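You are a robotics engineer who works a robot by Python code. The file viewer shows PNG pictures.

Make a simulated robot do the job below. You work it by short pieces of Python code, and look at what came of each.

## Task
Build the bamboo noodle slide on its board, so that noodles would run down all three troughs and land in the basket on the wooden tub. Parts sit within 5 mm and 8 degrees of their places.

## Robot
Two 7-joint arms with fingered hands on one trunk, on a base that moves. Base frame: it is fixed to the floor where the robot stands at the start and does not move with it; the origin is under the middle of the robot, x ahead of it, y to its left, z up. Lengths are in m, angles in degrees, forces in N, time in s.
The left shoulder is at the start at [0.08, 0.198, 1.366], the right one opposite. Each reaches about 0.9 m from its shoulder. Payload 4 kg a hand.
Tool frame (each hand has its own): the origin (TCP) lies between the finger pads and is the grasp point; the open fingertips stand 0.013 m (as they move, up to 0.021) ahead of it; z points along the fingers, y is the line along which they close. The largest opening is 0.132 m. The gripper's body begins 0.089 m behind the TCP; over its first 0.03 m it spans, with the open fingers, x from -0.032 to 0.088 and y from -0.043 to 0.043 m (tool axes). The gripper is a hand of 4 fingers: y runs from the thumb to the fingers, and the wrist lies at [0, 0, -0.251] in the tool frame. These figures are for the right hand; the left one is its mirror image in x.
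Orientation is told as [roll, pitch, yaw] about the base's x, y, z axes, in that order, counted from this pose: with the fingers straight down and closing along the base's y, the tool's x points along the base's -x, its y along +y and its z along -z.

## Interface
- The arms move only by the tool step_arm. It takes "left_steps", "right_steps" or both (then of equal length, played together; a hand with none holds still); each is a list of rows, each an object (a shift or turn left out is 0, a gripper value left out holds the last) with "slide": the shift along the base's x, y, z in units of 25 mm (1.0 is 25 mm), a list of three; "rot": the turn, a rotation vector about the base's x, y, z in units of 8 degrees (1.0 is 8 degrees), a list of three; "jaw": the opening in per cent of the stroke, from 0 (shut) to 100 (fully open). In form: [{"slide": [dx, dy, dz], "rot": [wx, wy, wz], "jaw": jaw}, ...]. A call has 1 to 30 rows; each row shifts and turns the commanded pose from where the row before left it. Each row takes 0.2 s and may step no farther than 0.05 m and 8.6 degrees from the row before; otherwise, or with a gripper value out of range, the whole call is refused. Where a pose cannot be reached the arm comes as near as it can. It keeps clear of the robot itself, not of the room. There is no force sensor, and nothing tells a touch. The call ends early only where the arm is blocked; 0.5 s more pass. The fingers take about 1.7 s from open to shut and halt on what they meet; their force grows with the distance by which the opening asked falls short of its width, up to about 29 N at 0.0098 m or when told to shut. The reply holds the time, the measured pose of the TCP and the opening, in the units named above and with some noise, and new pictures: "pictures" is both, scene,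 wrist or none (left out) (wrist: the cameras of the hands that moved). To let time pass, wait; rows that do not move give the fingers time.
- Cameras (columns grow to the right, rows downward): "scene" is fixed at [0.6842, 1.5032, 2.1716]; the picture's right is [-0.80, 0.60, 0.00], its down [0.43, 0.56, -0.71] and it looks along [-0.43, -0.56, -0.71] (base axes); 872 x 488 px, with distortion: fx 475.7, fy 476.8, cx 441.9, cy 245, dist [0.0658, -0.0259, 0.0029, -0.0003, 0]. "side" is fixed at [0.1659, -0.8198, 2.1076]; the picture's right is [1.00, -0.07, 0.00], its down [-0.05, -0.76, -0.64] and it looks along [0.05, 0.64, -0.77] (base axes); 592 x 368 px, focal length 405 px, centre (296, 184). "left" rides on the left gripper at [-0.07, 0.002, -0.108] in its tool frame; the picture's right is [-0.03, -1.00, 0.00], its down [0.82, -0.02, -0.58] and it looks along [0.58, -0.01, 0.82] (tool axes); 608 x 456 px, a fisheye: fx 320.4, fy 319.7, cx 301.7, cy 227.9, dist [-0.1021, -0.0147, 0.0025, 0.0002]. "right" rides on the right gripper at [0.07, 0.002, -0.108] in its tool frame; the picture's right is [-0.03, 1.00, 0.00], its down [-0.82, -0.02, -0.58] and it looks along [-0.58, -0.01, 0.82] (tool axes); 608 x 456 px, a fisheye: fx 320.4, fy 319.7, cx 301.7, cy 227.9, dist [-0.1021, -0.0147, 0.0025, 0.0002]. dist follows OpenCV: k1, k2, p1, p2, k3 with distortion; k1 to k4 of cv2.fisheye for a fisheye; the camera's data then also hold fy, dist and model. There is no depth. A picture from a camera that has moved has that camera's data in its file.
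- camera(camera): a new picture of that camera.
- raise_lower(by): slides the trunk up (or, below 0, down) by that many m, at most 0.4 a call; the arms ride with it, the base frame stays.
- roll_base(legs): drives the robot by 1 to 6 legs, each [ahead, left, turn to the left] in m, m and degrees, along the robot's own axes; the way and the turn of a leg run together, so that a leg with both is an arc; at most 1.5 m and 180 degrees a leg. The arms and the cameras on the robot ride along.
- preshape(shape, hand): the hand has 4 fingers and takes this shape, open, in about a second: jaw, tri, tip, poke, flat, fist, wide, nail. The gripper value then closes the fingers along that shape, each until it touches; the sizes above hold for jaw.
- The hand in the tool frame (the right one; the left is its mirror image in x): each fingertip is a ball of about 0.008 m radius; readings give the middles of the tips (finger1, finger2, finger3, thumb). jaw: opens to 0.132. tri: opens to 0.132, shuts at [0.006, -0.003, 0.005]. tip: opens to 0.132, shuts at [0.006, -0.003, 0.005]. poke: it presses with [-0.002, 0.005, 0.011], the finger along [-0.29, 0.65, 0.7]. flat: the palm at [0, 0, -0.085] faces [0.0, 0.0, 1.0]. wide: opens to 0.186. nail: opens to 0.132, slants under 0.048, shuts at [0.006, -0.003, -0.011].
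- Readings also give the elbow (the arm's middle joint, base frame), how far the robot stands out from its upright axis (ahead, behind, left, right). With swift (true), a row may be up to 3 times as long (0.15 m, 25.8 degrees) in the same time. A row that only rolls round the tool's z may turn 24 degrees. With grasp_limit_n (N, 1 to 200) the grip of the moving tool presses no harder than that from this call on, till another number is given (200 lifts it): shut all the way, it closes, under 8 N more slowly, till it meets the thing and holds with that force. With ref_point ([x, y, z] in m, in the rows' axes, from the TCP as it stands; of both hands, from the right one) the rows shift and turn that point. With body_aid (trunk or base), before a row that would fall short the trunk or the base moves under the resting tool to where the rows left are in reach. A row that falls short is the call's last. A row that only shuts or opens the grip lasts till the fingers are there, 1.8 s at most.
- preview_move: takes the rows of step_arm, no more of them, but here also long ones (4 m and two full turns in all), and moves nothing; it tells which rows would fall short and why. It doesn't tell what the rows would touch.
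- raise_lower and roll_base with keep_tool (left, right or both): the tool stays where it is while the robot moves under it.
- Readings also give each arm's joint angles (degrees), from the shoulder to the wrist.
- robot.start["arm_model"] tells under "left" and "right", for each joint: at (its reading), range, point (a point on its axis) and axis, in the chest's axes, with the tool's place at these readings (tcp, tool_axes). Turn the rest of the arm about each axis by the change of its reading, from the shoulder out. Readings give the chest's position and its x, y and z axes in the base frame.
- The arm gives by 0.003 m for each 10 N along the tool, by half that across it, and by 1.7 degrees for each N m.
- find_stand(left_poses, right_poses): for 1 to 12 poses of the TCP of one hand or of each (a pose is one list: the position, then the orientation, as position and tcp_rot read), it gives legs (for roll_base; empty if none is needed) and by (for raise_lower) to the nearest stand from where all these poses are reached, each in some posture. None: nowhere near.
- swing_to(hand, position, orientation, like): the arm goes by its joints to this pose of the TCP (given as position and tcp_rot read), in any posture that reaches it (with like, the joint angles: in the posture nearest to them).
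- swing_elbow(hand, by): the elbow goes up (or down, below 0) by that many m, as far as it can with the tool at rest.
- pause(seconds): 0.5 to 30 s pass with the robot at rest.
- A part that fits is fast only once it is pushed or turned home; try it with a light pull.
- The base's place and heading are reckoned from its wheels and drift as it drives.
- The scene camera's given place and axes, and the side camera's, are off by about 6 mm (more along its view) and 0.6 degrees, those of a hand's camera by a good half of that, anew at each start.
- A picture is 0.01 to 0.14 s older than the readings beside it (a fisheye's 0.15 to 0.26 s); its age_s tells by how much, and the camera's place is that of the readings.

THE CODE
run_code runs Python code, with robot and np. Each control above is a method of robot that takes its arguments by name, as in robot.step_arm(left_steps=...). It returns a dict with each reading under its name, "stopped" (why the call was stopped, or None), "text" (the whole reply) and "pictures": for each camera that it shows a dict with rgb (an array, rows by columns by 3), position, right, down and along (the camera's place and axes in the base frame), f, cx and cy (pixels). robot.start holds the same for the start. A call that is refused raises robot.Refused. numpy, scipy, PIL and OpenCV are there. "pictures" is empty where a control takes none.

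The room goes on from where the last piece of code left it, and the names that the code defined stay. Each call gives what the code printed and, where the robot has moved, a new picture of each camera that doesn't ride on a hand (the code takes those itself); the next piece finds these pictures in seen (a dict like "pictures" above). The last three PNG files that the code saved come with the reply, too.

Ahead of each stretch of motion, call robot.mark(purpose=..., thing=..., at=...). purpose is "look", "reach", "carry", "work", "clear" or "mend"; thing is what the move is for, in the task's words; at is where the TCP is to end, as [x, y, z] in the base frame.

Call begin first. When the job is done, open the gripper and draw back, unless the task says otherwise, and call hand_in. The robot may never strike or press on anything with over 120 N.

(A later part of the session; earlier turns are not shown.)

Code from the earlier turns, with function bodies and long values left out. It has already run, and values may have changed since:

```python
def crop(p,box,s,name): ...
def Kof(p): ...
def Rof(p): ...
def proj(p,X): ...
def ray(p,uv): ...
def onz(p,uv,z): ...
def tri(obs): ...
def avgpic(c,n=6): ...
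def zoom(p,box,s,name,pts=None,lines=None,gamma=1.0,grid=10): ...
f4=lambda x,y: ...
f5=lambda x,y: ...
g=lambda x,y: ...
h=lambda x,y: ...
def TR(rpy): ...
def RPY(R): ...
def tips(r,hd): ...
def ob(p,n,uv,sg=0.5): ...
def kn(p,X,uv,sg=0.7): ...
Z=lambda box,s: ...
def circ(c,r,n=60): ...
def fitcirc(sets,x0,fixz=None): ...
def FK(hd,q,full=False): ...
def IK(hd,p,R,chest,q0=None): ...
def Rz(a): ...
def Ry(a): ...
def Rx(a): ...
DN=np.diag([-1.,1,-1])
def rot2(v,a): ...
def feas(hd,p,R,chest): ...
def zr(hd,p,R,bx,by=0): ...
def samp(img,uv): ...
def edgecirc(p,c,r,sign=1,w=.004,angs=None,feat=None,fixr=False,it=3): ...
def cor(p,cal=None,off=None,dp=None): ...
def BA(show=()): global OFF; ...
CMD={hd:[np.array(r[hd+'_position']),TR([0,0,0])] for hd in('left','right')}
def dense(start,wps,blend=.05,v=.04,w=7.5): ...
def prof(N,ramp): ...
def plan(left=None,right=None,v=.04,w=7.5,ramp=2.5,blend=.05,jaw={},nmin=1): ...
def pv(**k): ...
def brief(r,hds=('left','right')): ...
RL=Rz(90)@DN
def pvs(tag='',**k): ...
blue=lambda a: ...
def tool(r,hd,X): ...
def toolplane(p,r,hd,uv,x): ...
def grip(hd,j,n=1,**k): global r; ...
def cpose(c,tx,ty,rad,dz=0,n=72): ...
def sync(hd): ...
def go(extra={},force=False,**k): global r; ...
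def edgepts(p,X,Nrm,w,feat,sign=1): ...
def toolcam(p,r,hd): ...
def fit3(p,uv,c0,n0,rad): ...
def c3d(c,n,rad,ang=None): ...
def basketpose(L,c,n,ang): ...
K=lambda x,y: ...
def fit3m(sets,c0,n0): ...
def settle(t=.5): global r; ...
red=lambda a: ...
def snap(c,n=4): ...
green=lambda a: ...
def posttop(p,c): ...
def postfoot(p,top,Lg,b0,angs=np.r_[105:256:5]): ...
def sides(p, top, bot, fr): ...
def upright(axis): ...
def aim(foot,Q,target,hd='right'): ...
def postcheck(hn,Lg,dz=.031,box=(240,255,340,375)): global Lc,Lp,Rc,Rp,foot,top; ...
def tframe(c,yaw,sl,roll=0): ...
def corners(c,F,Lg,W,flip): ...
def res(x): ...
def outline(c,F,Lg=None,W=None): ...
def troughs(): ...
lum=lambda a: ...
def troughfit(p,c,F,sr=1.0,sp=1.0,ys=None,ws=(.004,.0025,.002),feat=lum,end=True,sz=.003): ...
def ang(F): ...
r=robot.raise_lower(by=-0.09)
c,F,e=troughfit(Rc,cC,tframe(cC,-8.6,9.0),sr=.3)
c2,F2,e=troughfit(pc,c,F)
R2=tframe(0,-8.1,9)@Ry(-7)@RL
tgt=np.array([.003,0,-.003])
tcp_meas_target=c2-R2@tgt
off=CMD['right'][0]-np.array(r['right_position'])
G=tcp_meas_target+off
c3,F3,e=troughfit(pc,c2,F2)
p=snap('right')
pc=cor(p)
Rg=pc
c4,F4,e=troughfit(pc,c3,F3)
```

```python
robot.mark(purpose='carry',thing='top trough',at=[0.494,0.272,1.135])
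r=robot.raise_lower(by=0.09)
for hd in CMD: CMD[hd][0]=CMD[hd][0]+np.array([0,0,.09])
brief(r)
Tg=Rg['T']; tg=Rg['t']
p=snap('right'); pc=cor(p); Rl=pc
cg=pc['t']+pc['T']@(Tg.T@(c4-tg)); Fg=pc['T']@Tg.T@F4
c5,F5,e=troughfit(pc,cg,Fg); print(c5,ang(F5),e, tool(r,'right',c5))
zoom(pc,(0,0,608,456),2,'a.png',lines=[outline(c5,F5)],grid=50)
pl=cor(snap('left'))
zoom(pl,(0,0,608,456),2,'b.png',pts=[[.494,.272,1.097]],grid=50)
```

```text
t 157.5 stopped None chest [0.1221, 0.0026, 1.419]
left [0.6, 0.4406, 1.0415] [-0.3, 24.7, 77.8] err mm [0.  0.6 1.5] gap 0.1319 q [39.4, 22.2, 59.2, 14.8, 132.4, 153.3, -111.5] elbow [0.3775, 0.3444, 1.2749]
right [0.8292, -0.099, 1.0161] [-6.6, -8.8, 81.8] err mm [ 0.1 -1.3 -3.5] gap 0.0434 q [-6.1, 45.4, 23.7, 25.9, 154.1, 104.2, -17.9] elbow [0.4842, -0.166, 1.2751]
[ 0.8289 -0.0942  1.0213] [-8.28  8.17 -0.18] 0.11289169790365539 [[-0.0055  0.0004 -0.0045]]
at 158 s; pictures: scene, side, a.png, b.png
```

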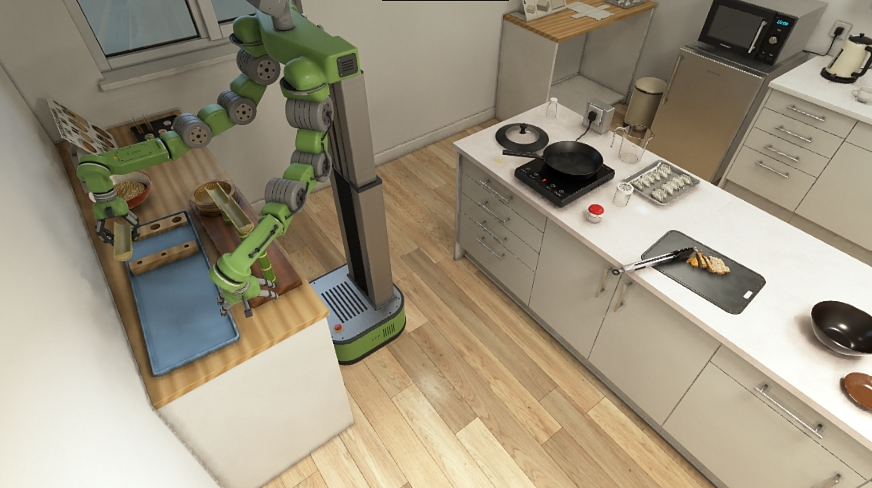

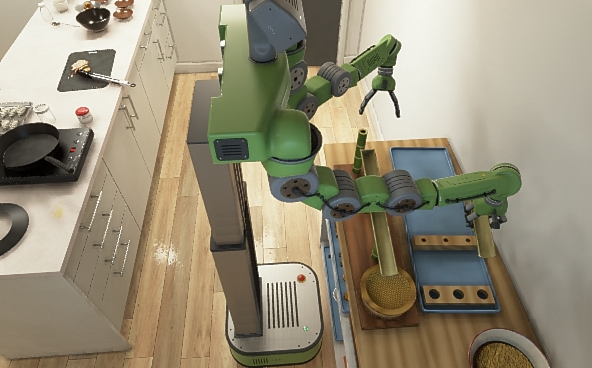

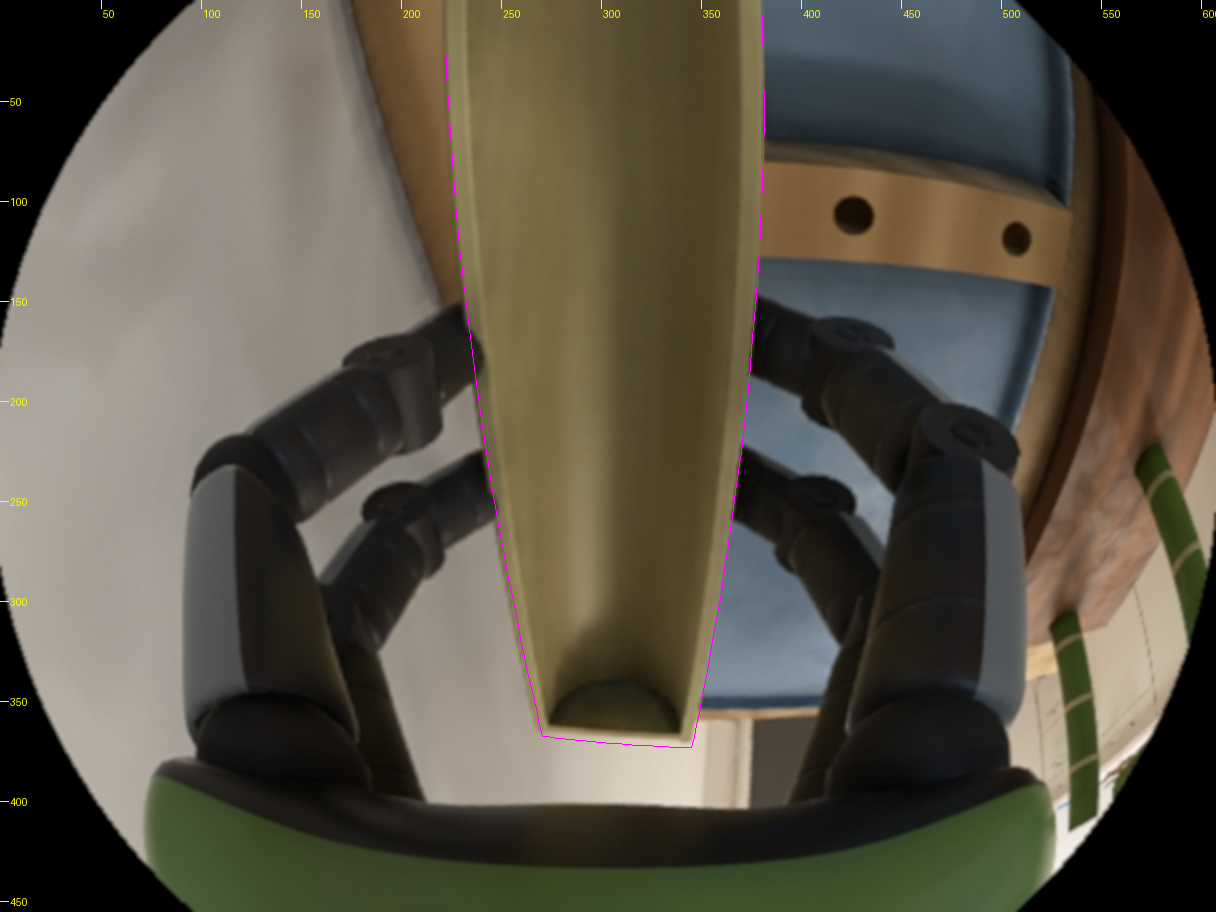

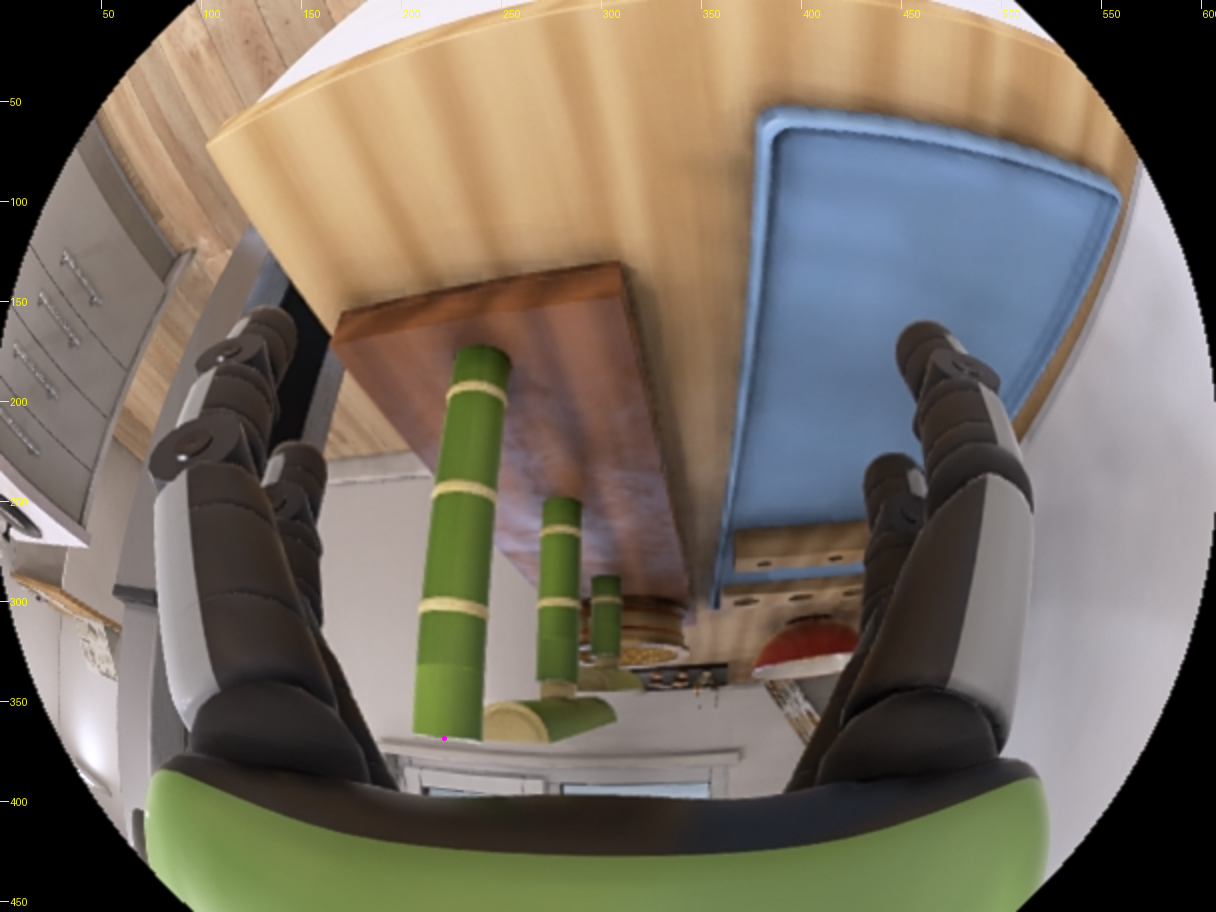

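```python
AM=robot.start['arm_model']
print(AM['left'])
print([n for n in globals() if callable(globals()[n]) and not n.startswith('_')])
```

```text
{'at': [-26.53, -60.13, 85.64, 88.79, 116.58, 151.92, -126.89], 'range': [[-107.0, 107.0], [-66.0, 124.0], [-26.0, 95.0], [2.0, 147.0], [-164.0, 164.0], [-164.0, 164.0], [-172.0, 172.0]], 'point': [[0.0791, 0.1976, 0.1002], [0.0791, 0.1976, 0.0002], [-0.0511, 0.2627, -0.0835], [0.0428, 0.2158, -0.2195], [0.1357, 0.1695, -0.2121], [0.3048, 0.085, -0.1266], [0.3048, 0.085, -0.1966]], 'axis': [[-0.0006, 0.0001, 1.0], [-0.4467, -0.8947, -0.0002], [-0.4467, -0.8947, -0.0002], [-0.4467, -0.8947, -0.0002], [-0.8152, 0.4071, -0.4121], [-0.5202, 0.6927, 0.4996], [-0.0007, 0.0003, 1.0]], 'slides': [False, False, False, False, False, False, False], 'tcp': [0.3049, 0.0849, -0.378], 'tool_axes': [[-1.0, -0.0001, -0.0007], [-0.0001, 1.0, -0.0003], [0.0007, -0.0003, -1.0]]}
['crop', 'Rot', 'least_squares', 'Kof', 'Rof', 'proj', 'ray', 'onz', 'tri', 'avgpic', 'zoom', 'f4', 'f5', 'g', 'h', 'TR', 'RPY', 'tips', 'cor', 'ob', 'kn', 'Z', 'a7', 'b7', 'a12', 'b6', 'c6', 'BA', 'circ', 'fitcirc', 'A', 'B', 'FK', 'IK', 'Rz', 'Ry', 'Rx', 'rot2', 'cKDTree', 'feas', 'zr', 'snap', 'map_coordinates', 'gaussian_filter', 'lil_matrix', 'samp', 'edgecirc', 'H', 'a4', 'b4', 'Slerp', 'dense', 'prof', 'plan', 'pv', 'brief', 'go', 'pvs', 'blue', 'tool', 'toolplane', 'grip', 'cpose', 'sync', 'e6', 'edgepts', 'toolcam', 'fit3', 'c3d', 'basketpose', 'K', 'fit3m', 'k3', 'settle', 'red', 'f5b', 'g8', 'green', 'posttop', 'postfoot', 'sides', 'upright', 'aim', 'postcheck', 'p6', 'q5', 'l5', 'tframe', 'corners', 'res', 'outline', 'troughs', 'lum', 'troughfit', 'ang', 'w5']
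at 158 s; pictures: none, as the robot has not moved
```

```python
chest=np.array(r['chest position'])
def links(hd,q):
    t,R,P=FK(hd,q,True); P=P+chest; t=t+chest
    return np.vstack([P[1:],t-.089*R[:,2],t])
qL=r['left_joint angles']; qR=r['right_joint angles']
print(links('left',qL).round(3))
Q=Rz(8.26)
R3=Q@CMD['right'][1]
seat_rel=np.array([-.0001,.0026,-.0314])   # mean of the two estimates, seat - TCP at the grip
post=np.array([.4938,.2725,1.097])
Hh=post+[0,0,.043]-Q@seat_rel; print(Hh,RPY(R3))
q3,e=IK('right',Hh,R3,chest,qR); print(q3,e); LR=links('right',q3); print(LR.round(3))
def seg(P,n=12): return np.vstack([np.linspace(a,b,n) for a,b in zip(P[:-1],P[1:])])
def clear(qL,z=0):
    LL=seg(links('left',qL)); O=outline(np.array([.494,.268,1.134+.045]),tframe(0,0,8.7))
    d=np.linalg.norm(LL[:,None]-O[None],axis=2); i=np.unravel_index(d.argmin(),d.shape)
    d2=np.linalg.norm(LL[:,None]-seg(LR)[None],axis=2); j=np.unravel_index(d2.argmin(),d2.shape)
    return round(d.min(),3),LL[i[0]].round(3),round(d2.min(),3),LL[j[0]].round(3)
print(clear(qL))
print(pl['position'],pl['along'])
```

```text
[[0.201 0.2   1.419]
 [0.25  0.24  1.264]
 [0.383 0.349 1.274]
 [0.461 0.413 1.249]
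 [0.62  0.544 1.272]
 [0.614 0.515 1.208]
 [0.607 0.478 1.124]
 [0.6   0.441 1.043]]
[0.4943 0.2699 1.1714] [-7.   -9.   90.16]
[-58.  18.  70.  34. 123. 143.   2.] 0.0
[[ 0.201 -0.195  1.419]
 [ 0.229 -0.151  1.26 ]
 [ 0.318 -0.008  1.29 ]
 [ 0.372  0.079  1.311]
 [ 0.466  0.228  1.421]
 [ 0.474  0.24   1.352]
 [ 0.485  0.255  1.262]
 [ 0.495  0.269  1.175]]
(np.float64(0.059), array([0.461, 0.413, 1.249]), np.float64(0.138), array([0.397, 0.361, 1.27 ]))
[0.6225 0.5486 1.1134] [-0.1631 -0.8527 -0.4962]
at 158 s; pictures: none, as the robot has not moved
```

```python
def obs(cam,yaw,tilt):
    R=Rz(yaw)@Ry(tilt)@DN
    return np.array(cam)-R@np.array([-.0703,.002,-.108]),R
print(RPY(CMD['left'][1]),RPY(obs([0,0,0],78,25)[1]))
def leftcam(t,R):
    q=dict(pl); T=pl['T']; M=R@T.T
    q['position']=t+M@(pl['position']-pl['t'])
    for k in('right','down','along'): q[k]=M@pl[k]
    return q
for cam,yaw,tilt in [([.58,.62,1.125],82,24),([.56,.62,1.125],85,24),([.54,.62,1.13],88,23),([.56,.65,1.13],85,24),([.52,.62,1.13],92,23),([.52,.64,1.13],92,23),([.5,.64,1.13],95,23)]:
    t,R=obs(cam,yaw,tilt); q,e=IK('left',t,R,chest,qL)
    print(cam,t.round(3),q,e,clear(q),proj(leftcam(t,R),[post,post+[0,0,.015],post+[0,0,.043]]).round(0).tolist(),np.linalg.norm(post-cam).round(3))
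    pvs(left=[(t,R)])
```

```text
[-0. 25. 78.] [ 0. 25. 78.]
[0.58, 0.62, 1.125] [0.567 0.513 1.055] [  47.   30.   55.   10.  131.  152. -115.] 0.0 (np.float64(0.103), array([0.431, 0.446, 1.273]), np.float64(0.171), array([0.354, 0.364, 1.291])) [[259.0, 366.0], [259.0, 378.0], [258.0, 401.0]] 0.359
 rows 5 ['every row is in reach']
[0.56, 0.62, 1.125] [0.553 0.512 1.055] [  49.   25.   60.   11.  130.  154. -115.] 0.0 (np.float64(0.105), array([0.42 , 0.452, 1.265]), np.float64(0.179), array([0.35 , 0.371, 1.286])) [[260.0, 365.0], [260.0, 378.0], [259.0, 401.0]] 0.355
 rows 5 ['every row is in reach']
[0.54, 0.62, 1.13] [0.538 0.513 1.058] [  50.   20.   66.   12.  129.  155. -114.] 0.0 (np.float64(0.108), array([0.413, 0.452, 1.264]), np.float64(0.183), array([0.338, 0.363, 1.284])) [[261.0, 366.0], [261.0, 379.0], [260.0, 402.0]] 0.352
 rows 5 ['every row is in reach']
[0.56, 0.65, 1.13] [0.553 0.542 1.06 ] [  51.   34.   51.   10.  131.  152. -115.] 0.0 (np.float64(0.125), array([0.414, 0.462, 1.281]), np.float64(0.186), array([0.338, 0.369, 1.296])) [[265.0, 364.0], [265.0, 375.0], [264.0, 397.0]] 0.385
 rows 5 ['every row is in reach']
[0.52, 0.62, 1.13] [0.526 0.513 1.058] [  52.   15.   70.   14.  129.  156. -112.] 0.0 (np.float64(0.113), array([0.396, 0.449, 1.258]), np.float64(0.19), array([0.333, 0.369, 1.278])) [[257.0, 366.0], [257.0, 378.0], [256.0, 402.0]] 0.35
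 rows 5 ['every row is in reach']
[0.52, 0.64, 1.13] [0.526 0.533 1.058] [  53.   21.   64.   13.  130.  155. -113.] 0.0 (np.float64(0.121), array([0.396, 0.458, 1.264]), np.float64(0.194), array([0.331, 0.372, 1.282])) [[258.0, 367.0], [258.0, 379.0], [258.0, 401.0]] 0.37
 rows 6 ['every row is in reach']
[0.5, 0.64, 1.13] [0.511 0.534 1.058] [  55.   17.   68.   14.  129.  156. -112.] 0.0 (np.float64(0.129), array([0.386, 0.464, 1.26 ]), np.float64(0.201), array([0.318, 0.367, 1.278])) [[259.0, 367.0], [259.0, 379.0], [258.0, 401.0]] 0.369
 rows 6 ['every row is in reach']
at 158 s; pictures: scene, side
```

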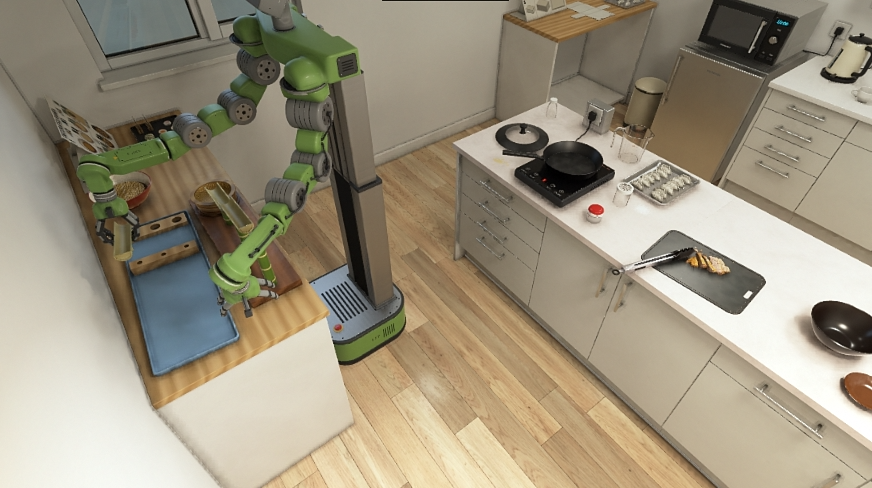

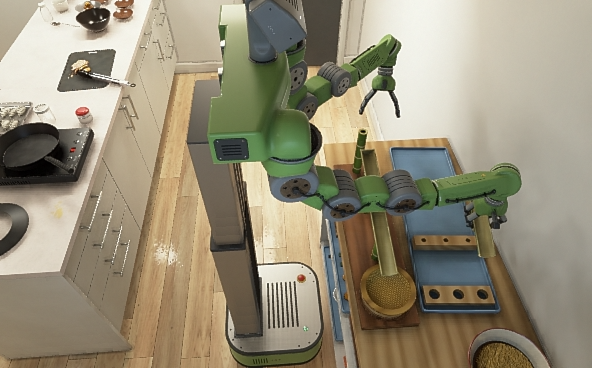

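```python
tL,RLo=obs([.54,.64,1.14],88,23); q,e=IK('left',tL,RLo,chest,qL); print(tL,q,e,clear(q),proj(leftcam(tL,RLo),[post,post+[0,0,.015],post+[0,0,.043]]).round(0).tolist())
W1=[((.765,.06,1.13),Rz(4)@CMD['right'][1],.12),((.60,.27,1.19),R3)]
pvs(right=W1,left=[(tL,RLo)],v=.035)
pvs(right=W1+[(Hh,R3)],left=[(tL,RLo)],v=.035)
pvs(right=W1+[(Hh,R3),(Hh-[0,0,.05],R3)],left=[(tL,RLo)],v=.035)
```

```text
[0.5383 0.5331 1.0681] [  52.   26.   62.    9.  129.  155. -115.] 0.0 (np.float64(0.126), array([0.407, 0.464, 1.277]), np.float64(0.19), array([0.332, 0.367, 1.293])) [[264.0, 360.0], [263.0, 372.0], [263.0, 394.0]]
 rows 16 ['every row is in reach']
 rows 19 ['every row is in reach']
 rows 20 ['every row is in reach']
at 158 s; pictures: scene, side
```

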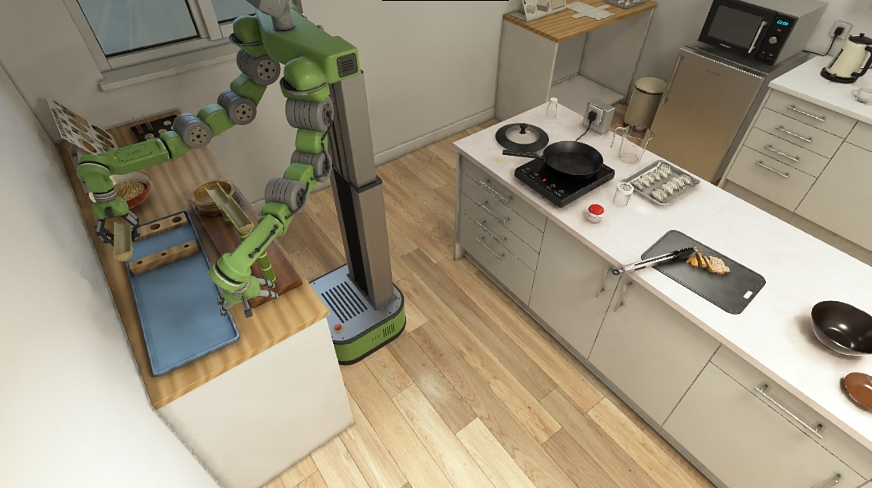

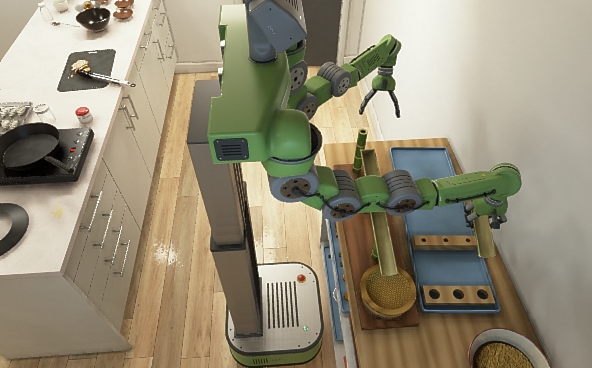

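```python
pl0=pl
robot.mark(purpose='carry',thing='top trough',at=[0.494,0.27,1.128])
go(right=W1,left=[(tL,RLo)],v=.035)
settle()
p=snap('right'); pc=cor(p); Rm1=pc
pl=cor(snap('left')); Lm1=pl
cg=pc['t']+pc['T']@(Tg.T@(c4-tg)); Fg=pc['T']@Tg.T@F4
c5,F5,e=troughfit(pc,cg,Fg,end=False); print(c5,ang(F5),e, tool(r,'right',c5))
zoom(pc,(0,0,608,456),2,'a.png',lines=[outline(c5,F5)],pts=[post],grid=50)
seat=pc['t']+Q@seat_rel
zoom(pl,(150,250,450,410),4,'b.png',pts=[post,seat,seat-[0,0,.029]],grid=20)
```

```text
t 161.7 stopped None chest [0.1213, 0.0038, 1.4237]
left [0.537, 0.533, 1.0692] [-0.6, 22.9, 87.7] err mm [-1.3 -0.1  1.1] gap 0.1319 q [51.9, 24.6, 62.6, 10.4, 129.5, 154.5, -115.4] elbow [0.3441, 0.3859, 1.298]
right [0.5999, 0.2686, 1.1889] [-7.0, -9.1, 90.3] err mm [-0.1 -1.4 -1.1] gap 0.0427 q [-48.9, 38.9, 48.6, 31.1, 129.5, 136.3, -1.8] elbow [0.3798, 0.0072, 1.3229]
rows 16 pitch [0.0024, 0.0027]
[0.5988 0.2669 1.193 ] [-0.15  8.31 -0.43] 0.19385822781430723 [[ 0.001   0.0007 -0.0045]]
at 162 s; pictures: scene, side, a.png, b.png
```

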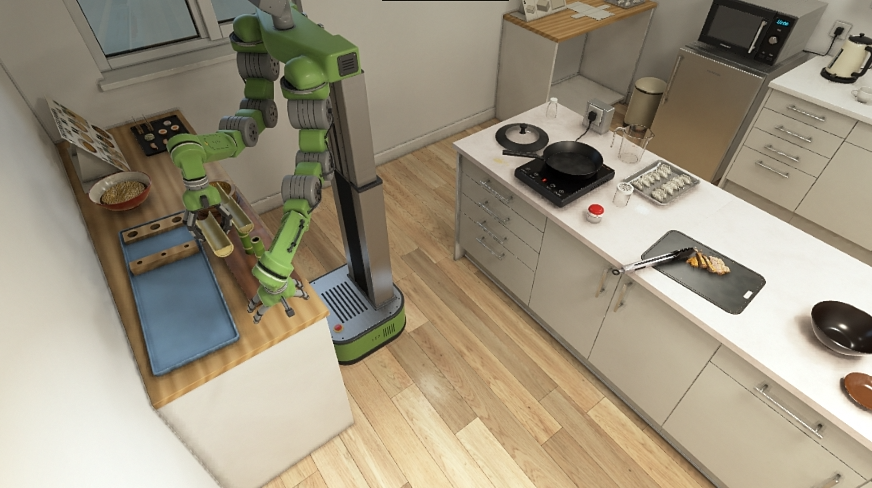

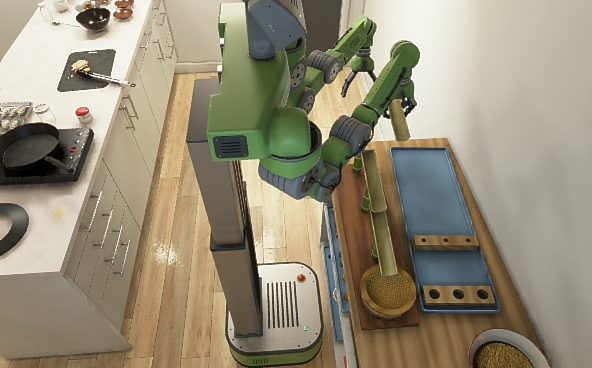

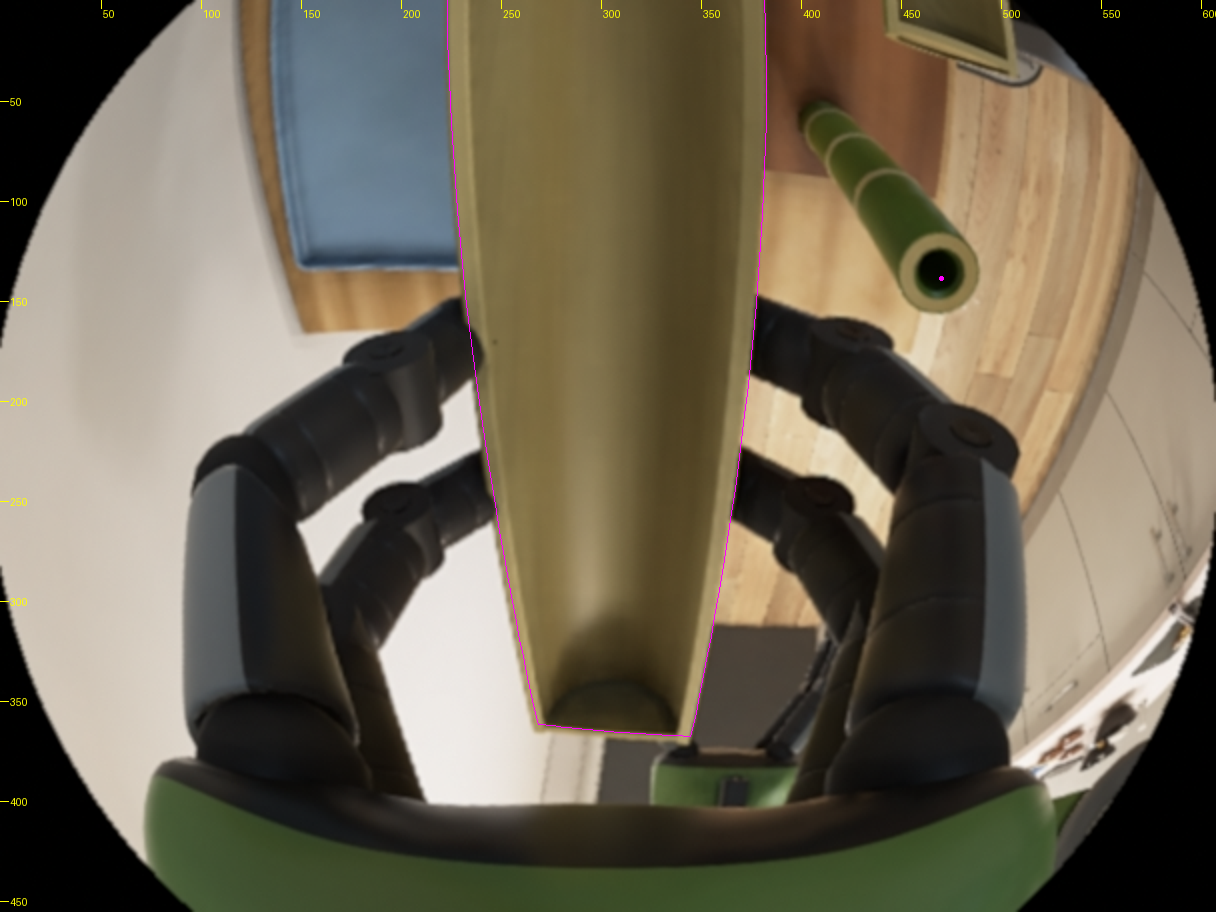

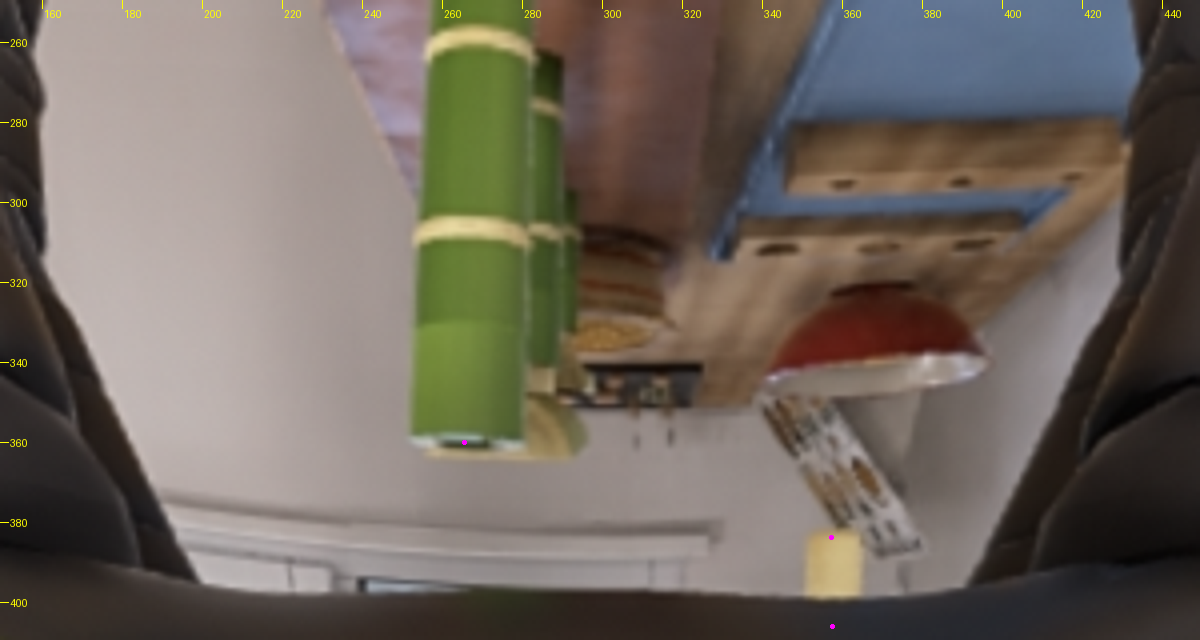

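```python
im=zoom(pc,(440,105,500,165),14,'a.png',pts=[post],grid=10)
im=zoom(pl,(240,340,380,402),9,'b.png',pts=[post,seat-[0,0,.029]],grid=10)
```

```text
at 162 s; pictures: a.png, b.png
```

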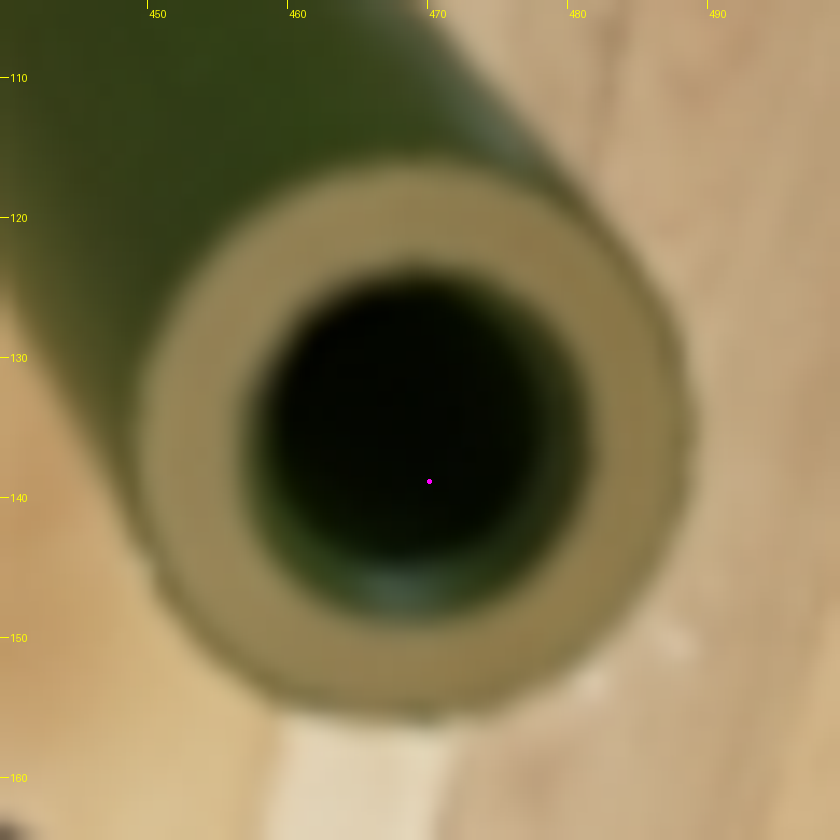

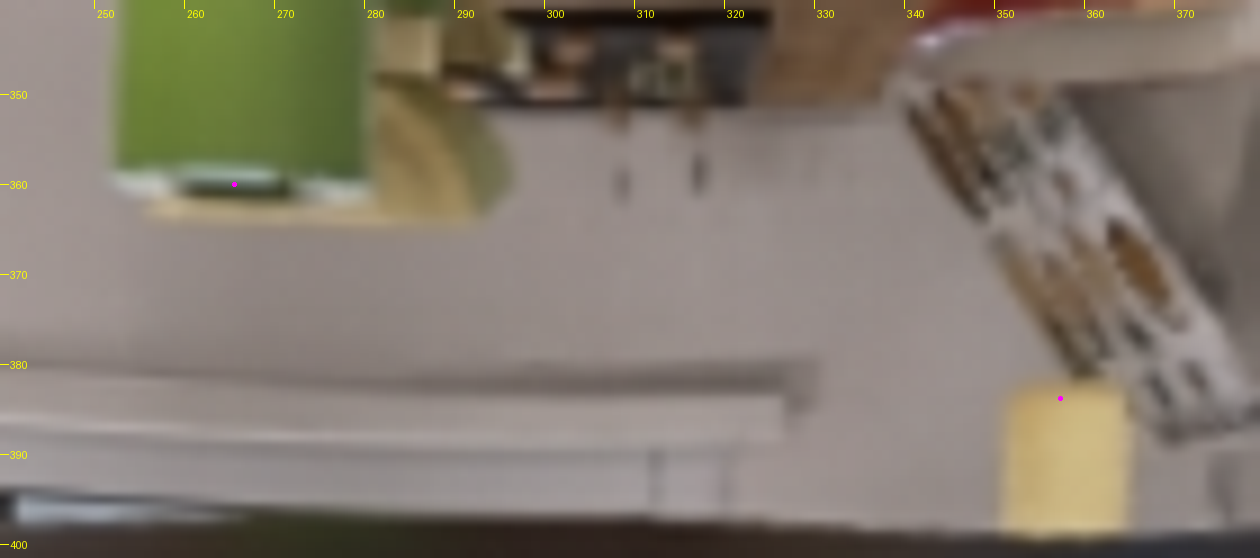

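```python
cc,rr,e,_=edgecirc(pc,[.495,.27,1.097],.010,sign=1,w=.003); print(cc,rr,e)
print(onz(pc,np.array([[469.,136.2]]),1.097))
print(tri([(pc,np.array([469.,136.2])),(pl,np.array([266.,360.]))]))
print(proj(pl,[cc,seat-[0,0,.029]]))
print('seat',seat,'tcp',pc['t'],'cmd',CMD['right'][0])
print('seat from fit',c5+Q@np.array([.0005,.0054,-.0367]))
```

```text
[0.4946 0.2709 1.097 ] 0.010067973995728874 0.13268164136430277
[[0.4953 0.2705 1.097 ]]
(array([0.4945, 0.2709, 1.0965]), [array([0.6, 0.3]), array([ 0.3, -0.1])])
[[266.3649 360.2376]
 [357.3656 383.7508]]
seat [0.5995 0.2712 1.1574] tcp [0.6    0.2686 1.1888] cmd [0.6  0.27 1.19]
seat from fit [0.5985 0.2723 1.1563]
at 162 s; pictures: none, as the robot has not moved
```

```python
post=cc.copy()
Hh=CMD['right'][0]+np.array([-.1054,-.0008,-.0195]); print(Hh)
go(right=[(Hh+[.022,0,.012],R3,.03),(Hh,R3)],v=.022)
settle()
pl=cor(snap('left')); Lh=pl
pc=cor(snap('right')); Rh=pc
brief(r,['right'])
seat=pc['t']+Q@seat_rel; print(seat, proj(pl,[post,seat-[0,0,.03]]))
im=zoom(pl,(235,335,305,402),12,'b.png',pts=[post,seat-[0,0,.03]],grid=10)
def centre(p,v0,v1,u0,u1):
    a=p['rgb'].astype(float); f=(a[...,1]-a[...,2])[v0:v1,u0:u1].mean(0); f=f-np.median(np.r_[f[:2],f[-2:]]); return f.round(0)
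print(centre(pl,374,386,252,280))
```

```text
[0.4946 0.2692 1.1705]
t 164.3 stopped None chest [0.1208, 0.0037, 1.4237]
right [0.4948, 0.2691, 1.1706] [-7.0, -8.9, 90.2] err mm [ 0.2 -0.1  0.1] gap 0.0427 q [-58.0, 18.5, 65.1, 39.5, 120.2, 146.0, -0.8] elbow [0.3177, -0.0044, 1.2809]
rows 8 pitch [0.0021, 0.0026]
t 164.8 stopped None chest [0.1213, 0.0046, 1.4246]
right [0.4946, 0.2688, 1.1705] [-6.8, -9.0, 90.2] err mm [ 0.  -0.4  0. ] gap 0.0427 q [-58.0, 18.4, 65.2, 39.5, 120.2, 146.1, -0.9] elbow [0.3166, -0.0044, 1.2794]
[0.4941 0.2714 1.1391] [[266.423  360.0972]
 [265.8219 369.6664]]
[-0. -0. -0. -0. -0.  1.  6. 16. 28. 37. 41. 41. 41. 40. 40. 40. 39. 38. 38. 35. 29. 19.  9.  3.  0.  0.  0.  0.]
at 165 s; pictures: scene, side, b.png
```

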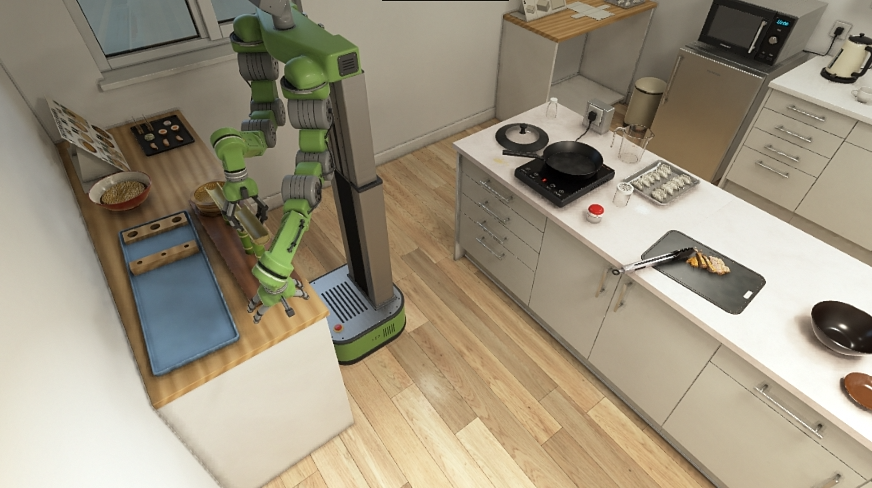

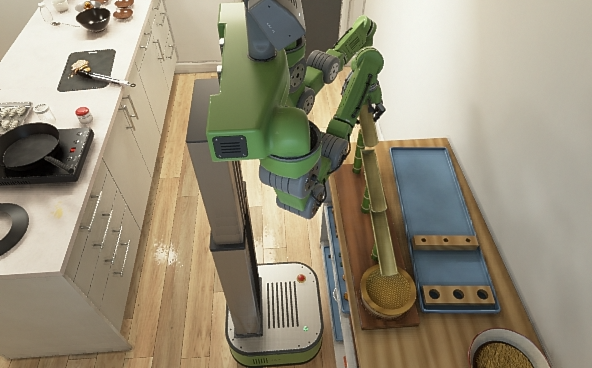

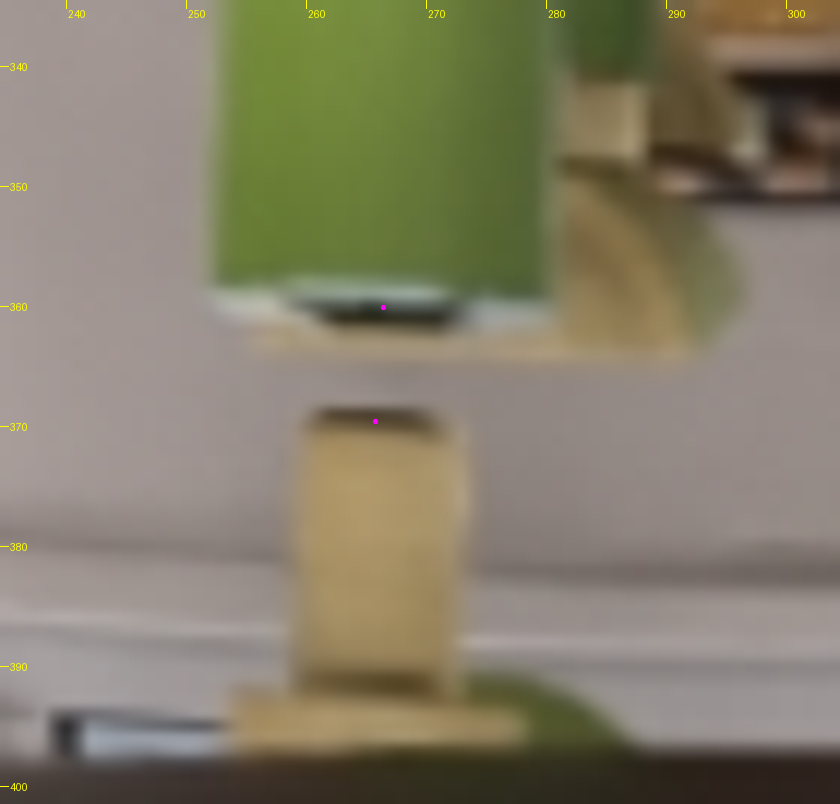

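```python
z0=r['right_position'][2]-CMD['right'][0][2]
go(right=[(Hh-[0,0,.0205],R3)],v=.007,ramp=1.5)
ez=r['right_position'][2]-CMD['right'][0][2]-z0; print('dz err',ez)
if ez<.0016:
    go(right=[(Hh-[0,0,.0455],R3)],v=.008,ramp=1.5)
    settle(); brief(r,['right'])
pl=cor(snap('left')); pc=cor(snap('right'))
im=zoom(pl,(225,330,315,402),10,'b.png',pts=[post],grid=10)
cg=pc['t']+pc['T']@(Tg.T@(c4-tg)); Fg=pc['T']@Tg.T@F4
c5,F5,e=troughfit(pc,cg,Fg,end=False); print(c5,ang(F5),e, tool(r,'right',c5))
im=zoom(pc,(0,0,608,456),2,'a.png',lines=[outline(c5,F5)],grid=50)
```

```text
t 166.1 stopped None chest [0.1213, 0.0047, 1.4246]
right [0.4942, 0.2686, 1.1484] [-6.8, -9.0, 90.2] err mm [-0.4 -0.6 -1.6] gap 0.0432 q [-58.0, 16.8, 62.3, 42.7, 122.4, 143.2, 1.4] elbow [0.3165, -0.0087, 1.2688]
rows 4 pitch [0.002, 0.0026]
dz err -0.0016000000000000458
t 167.4 stopped None chest [0.1203, 0.0031, 1.4238]
right [0.4939, 0.269, 1.1279] [-6.9, -9.2, 90.2] err mm [-0.7 -0.2  2.9] gap 0.0433 q [-58.0, 15.9, 58.7, 45.6, 125.3, 139.6, 4.2] elbow [0.313, -0.0122, 1.254]
rows 5 pitch [0.0012, 0.0019]
t 167.9 stopped None chest [0.1205, 0.0034, 1.4237]
right [0.4943, 0.2693, 1.1278] [-6.8, -9.1, 90.1] err mm [-0.3  0.1  2.8] gap 0.0433 q [-58.0, 16.1, 58.6, 45.4, 125.4, 139.7, 4.2] elbow [0.3143, -0.0117, 1.2531]
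[0.4933 0.2672 1.1336] [ 0.1   8.23 -0.29] 0.11225562773475516 [[ 0.0011  0.0003 -0.0062]]
at 168 s; pictures: scene, side, b.png, a.png
```

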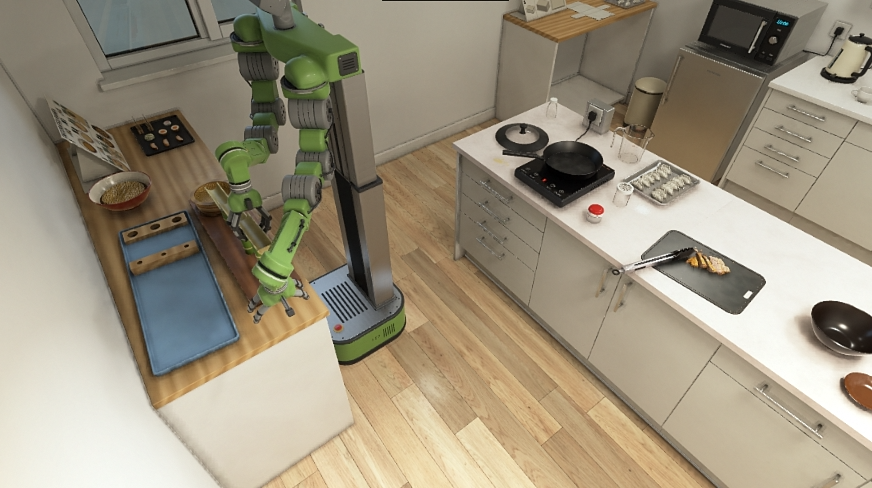

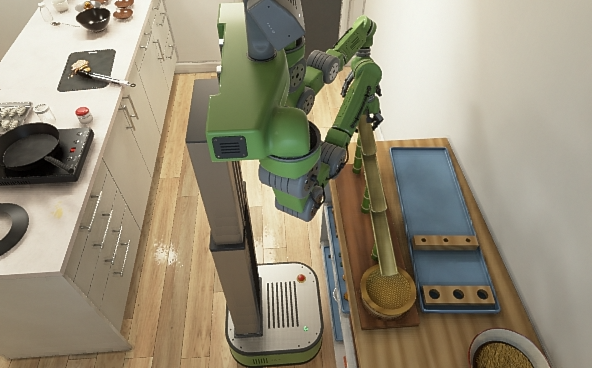

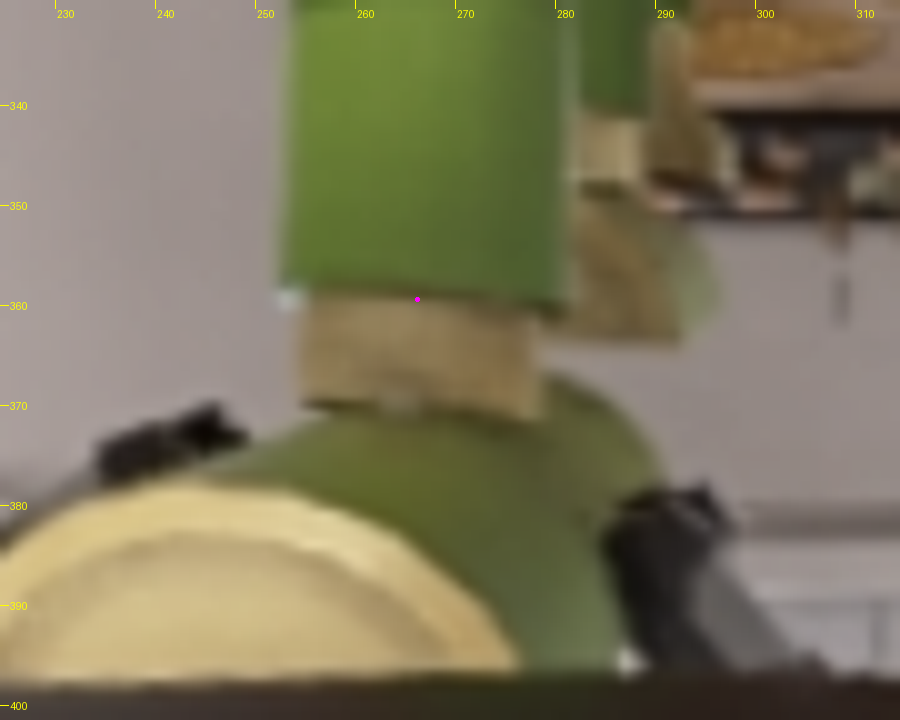

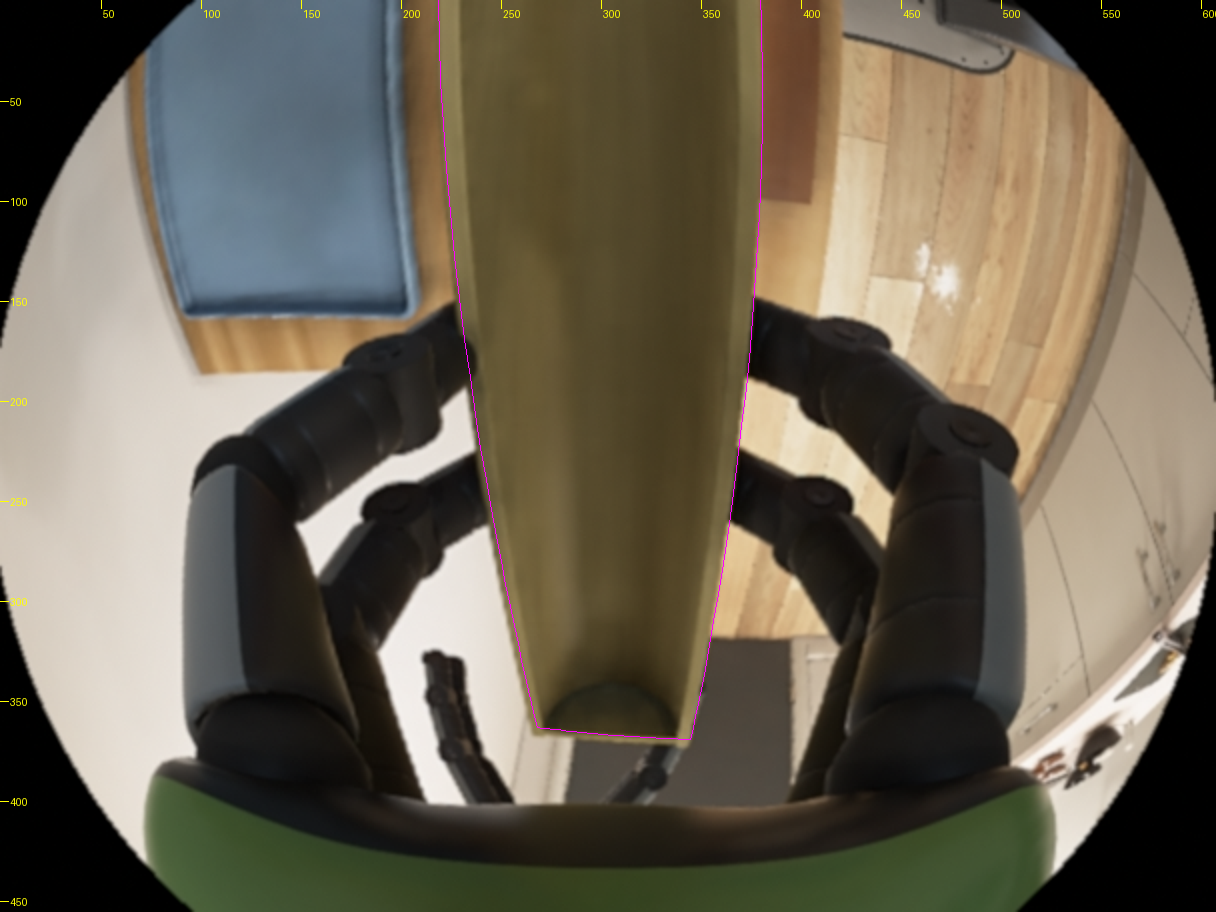

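```python
nrm=-R3[:,2]
U=CMD['right'][0]+np.array([0,0,.003])+nrm*.06
robot.mark(purpose='clear',thing='top trough',at=[float(x) for x in U])
grip('right',52)
go(right=[(U,R3)],v=.02,ramp=2)
pc=cor(snap('right')); pl=cor(snap('left'))
c6_,F6,e=troughfit(pc,c5,F5,end=True); print(c6_,ang(F6),e)
im=zoom(pc,(0,0,608,456),2,'a.png',lines=[outline(c6_,F6)],grid=50)
im=zoom(pl,(195,300,345,402),7,'b.png',pts=[post],grid=10)
```

```text
t 169.2 stopped None chest [0.1213, 0.0036, 1.4229]
right [0.4952, 0.268, 1.1233] [-6.8, -8.9, 90.3] err mm [ 0.6 -1.2 -1.7] gap 0.0671 q [-58.1, 15.6, 58.4, 45.8, 125.4, 139.3, 4.5] elbow [0.3119, -0.0129, 1.2464]
[[ 0.0183  0.0418  0.005 ]
 [-0.017   0.0421  0.0054]
 [-0.0182 -0.042   0.0049]
 [ 0.0186 -0.0415  0.0042]]
t 170.7 stopped None chest [0.1212, 0.0036, 1.4229]
right [0.4873, 0.2582, 1.1852] [-6.9, -8.9, 90.4] err mm [-0.  -1.7 -1.6] gap 0.0676 q [-58.1, 16.0, 70.5, 38.6, 116.5, 150.5, -4.4] elbow [0.3104, -0.013, 1.2893]
rows 5 pitch [0.002, 0.0026]
[0.4944 0.2645 1.1352] [ 1.04 10.43 -0.28] 0.220648614282247
at 171 s; pictures: scene, side, a.png, b.png
```

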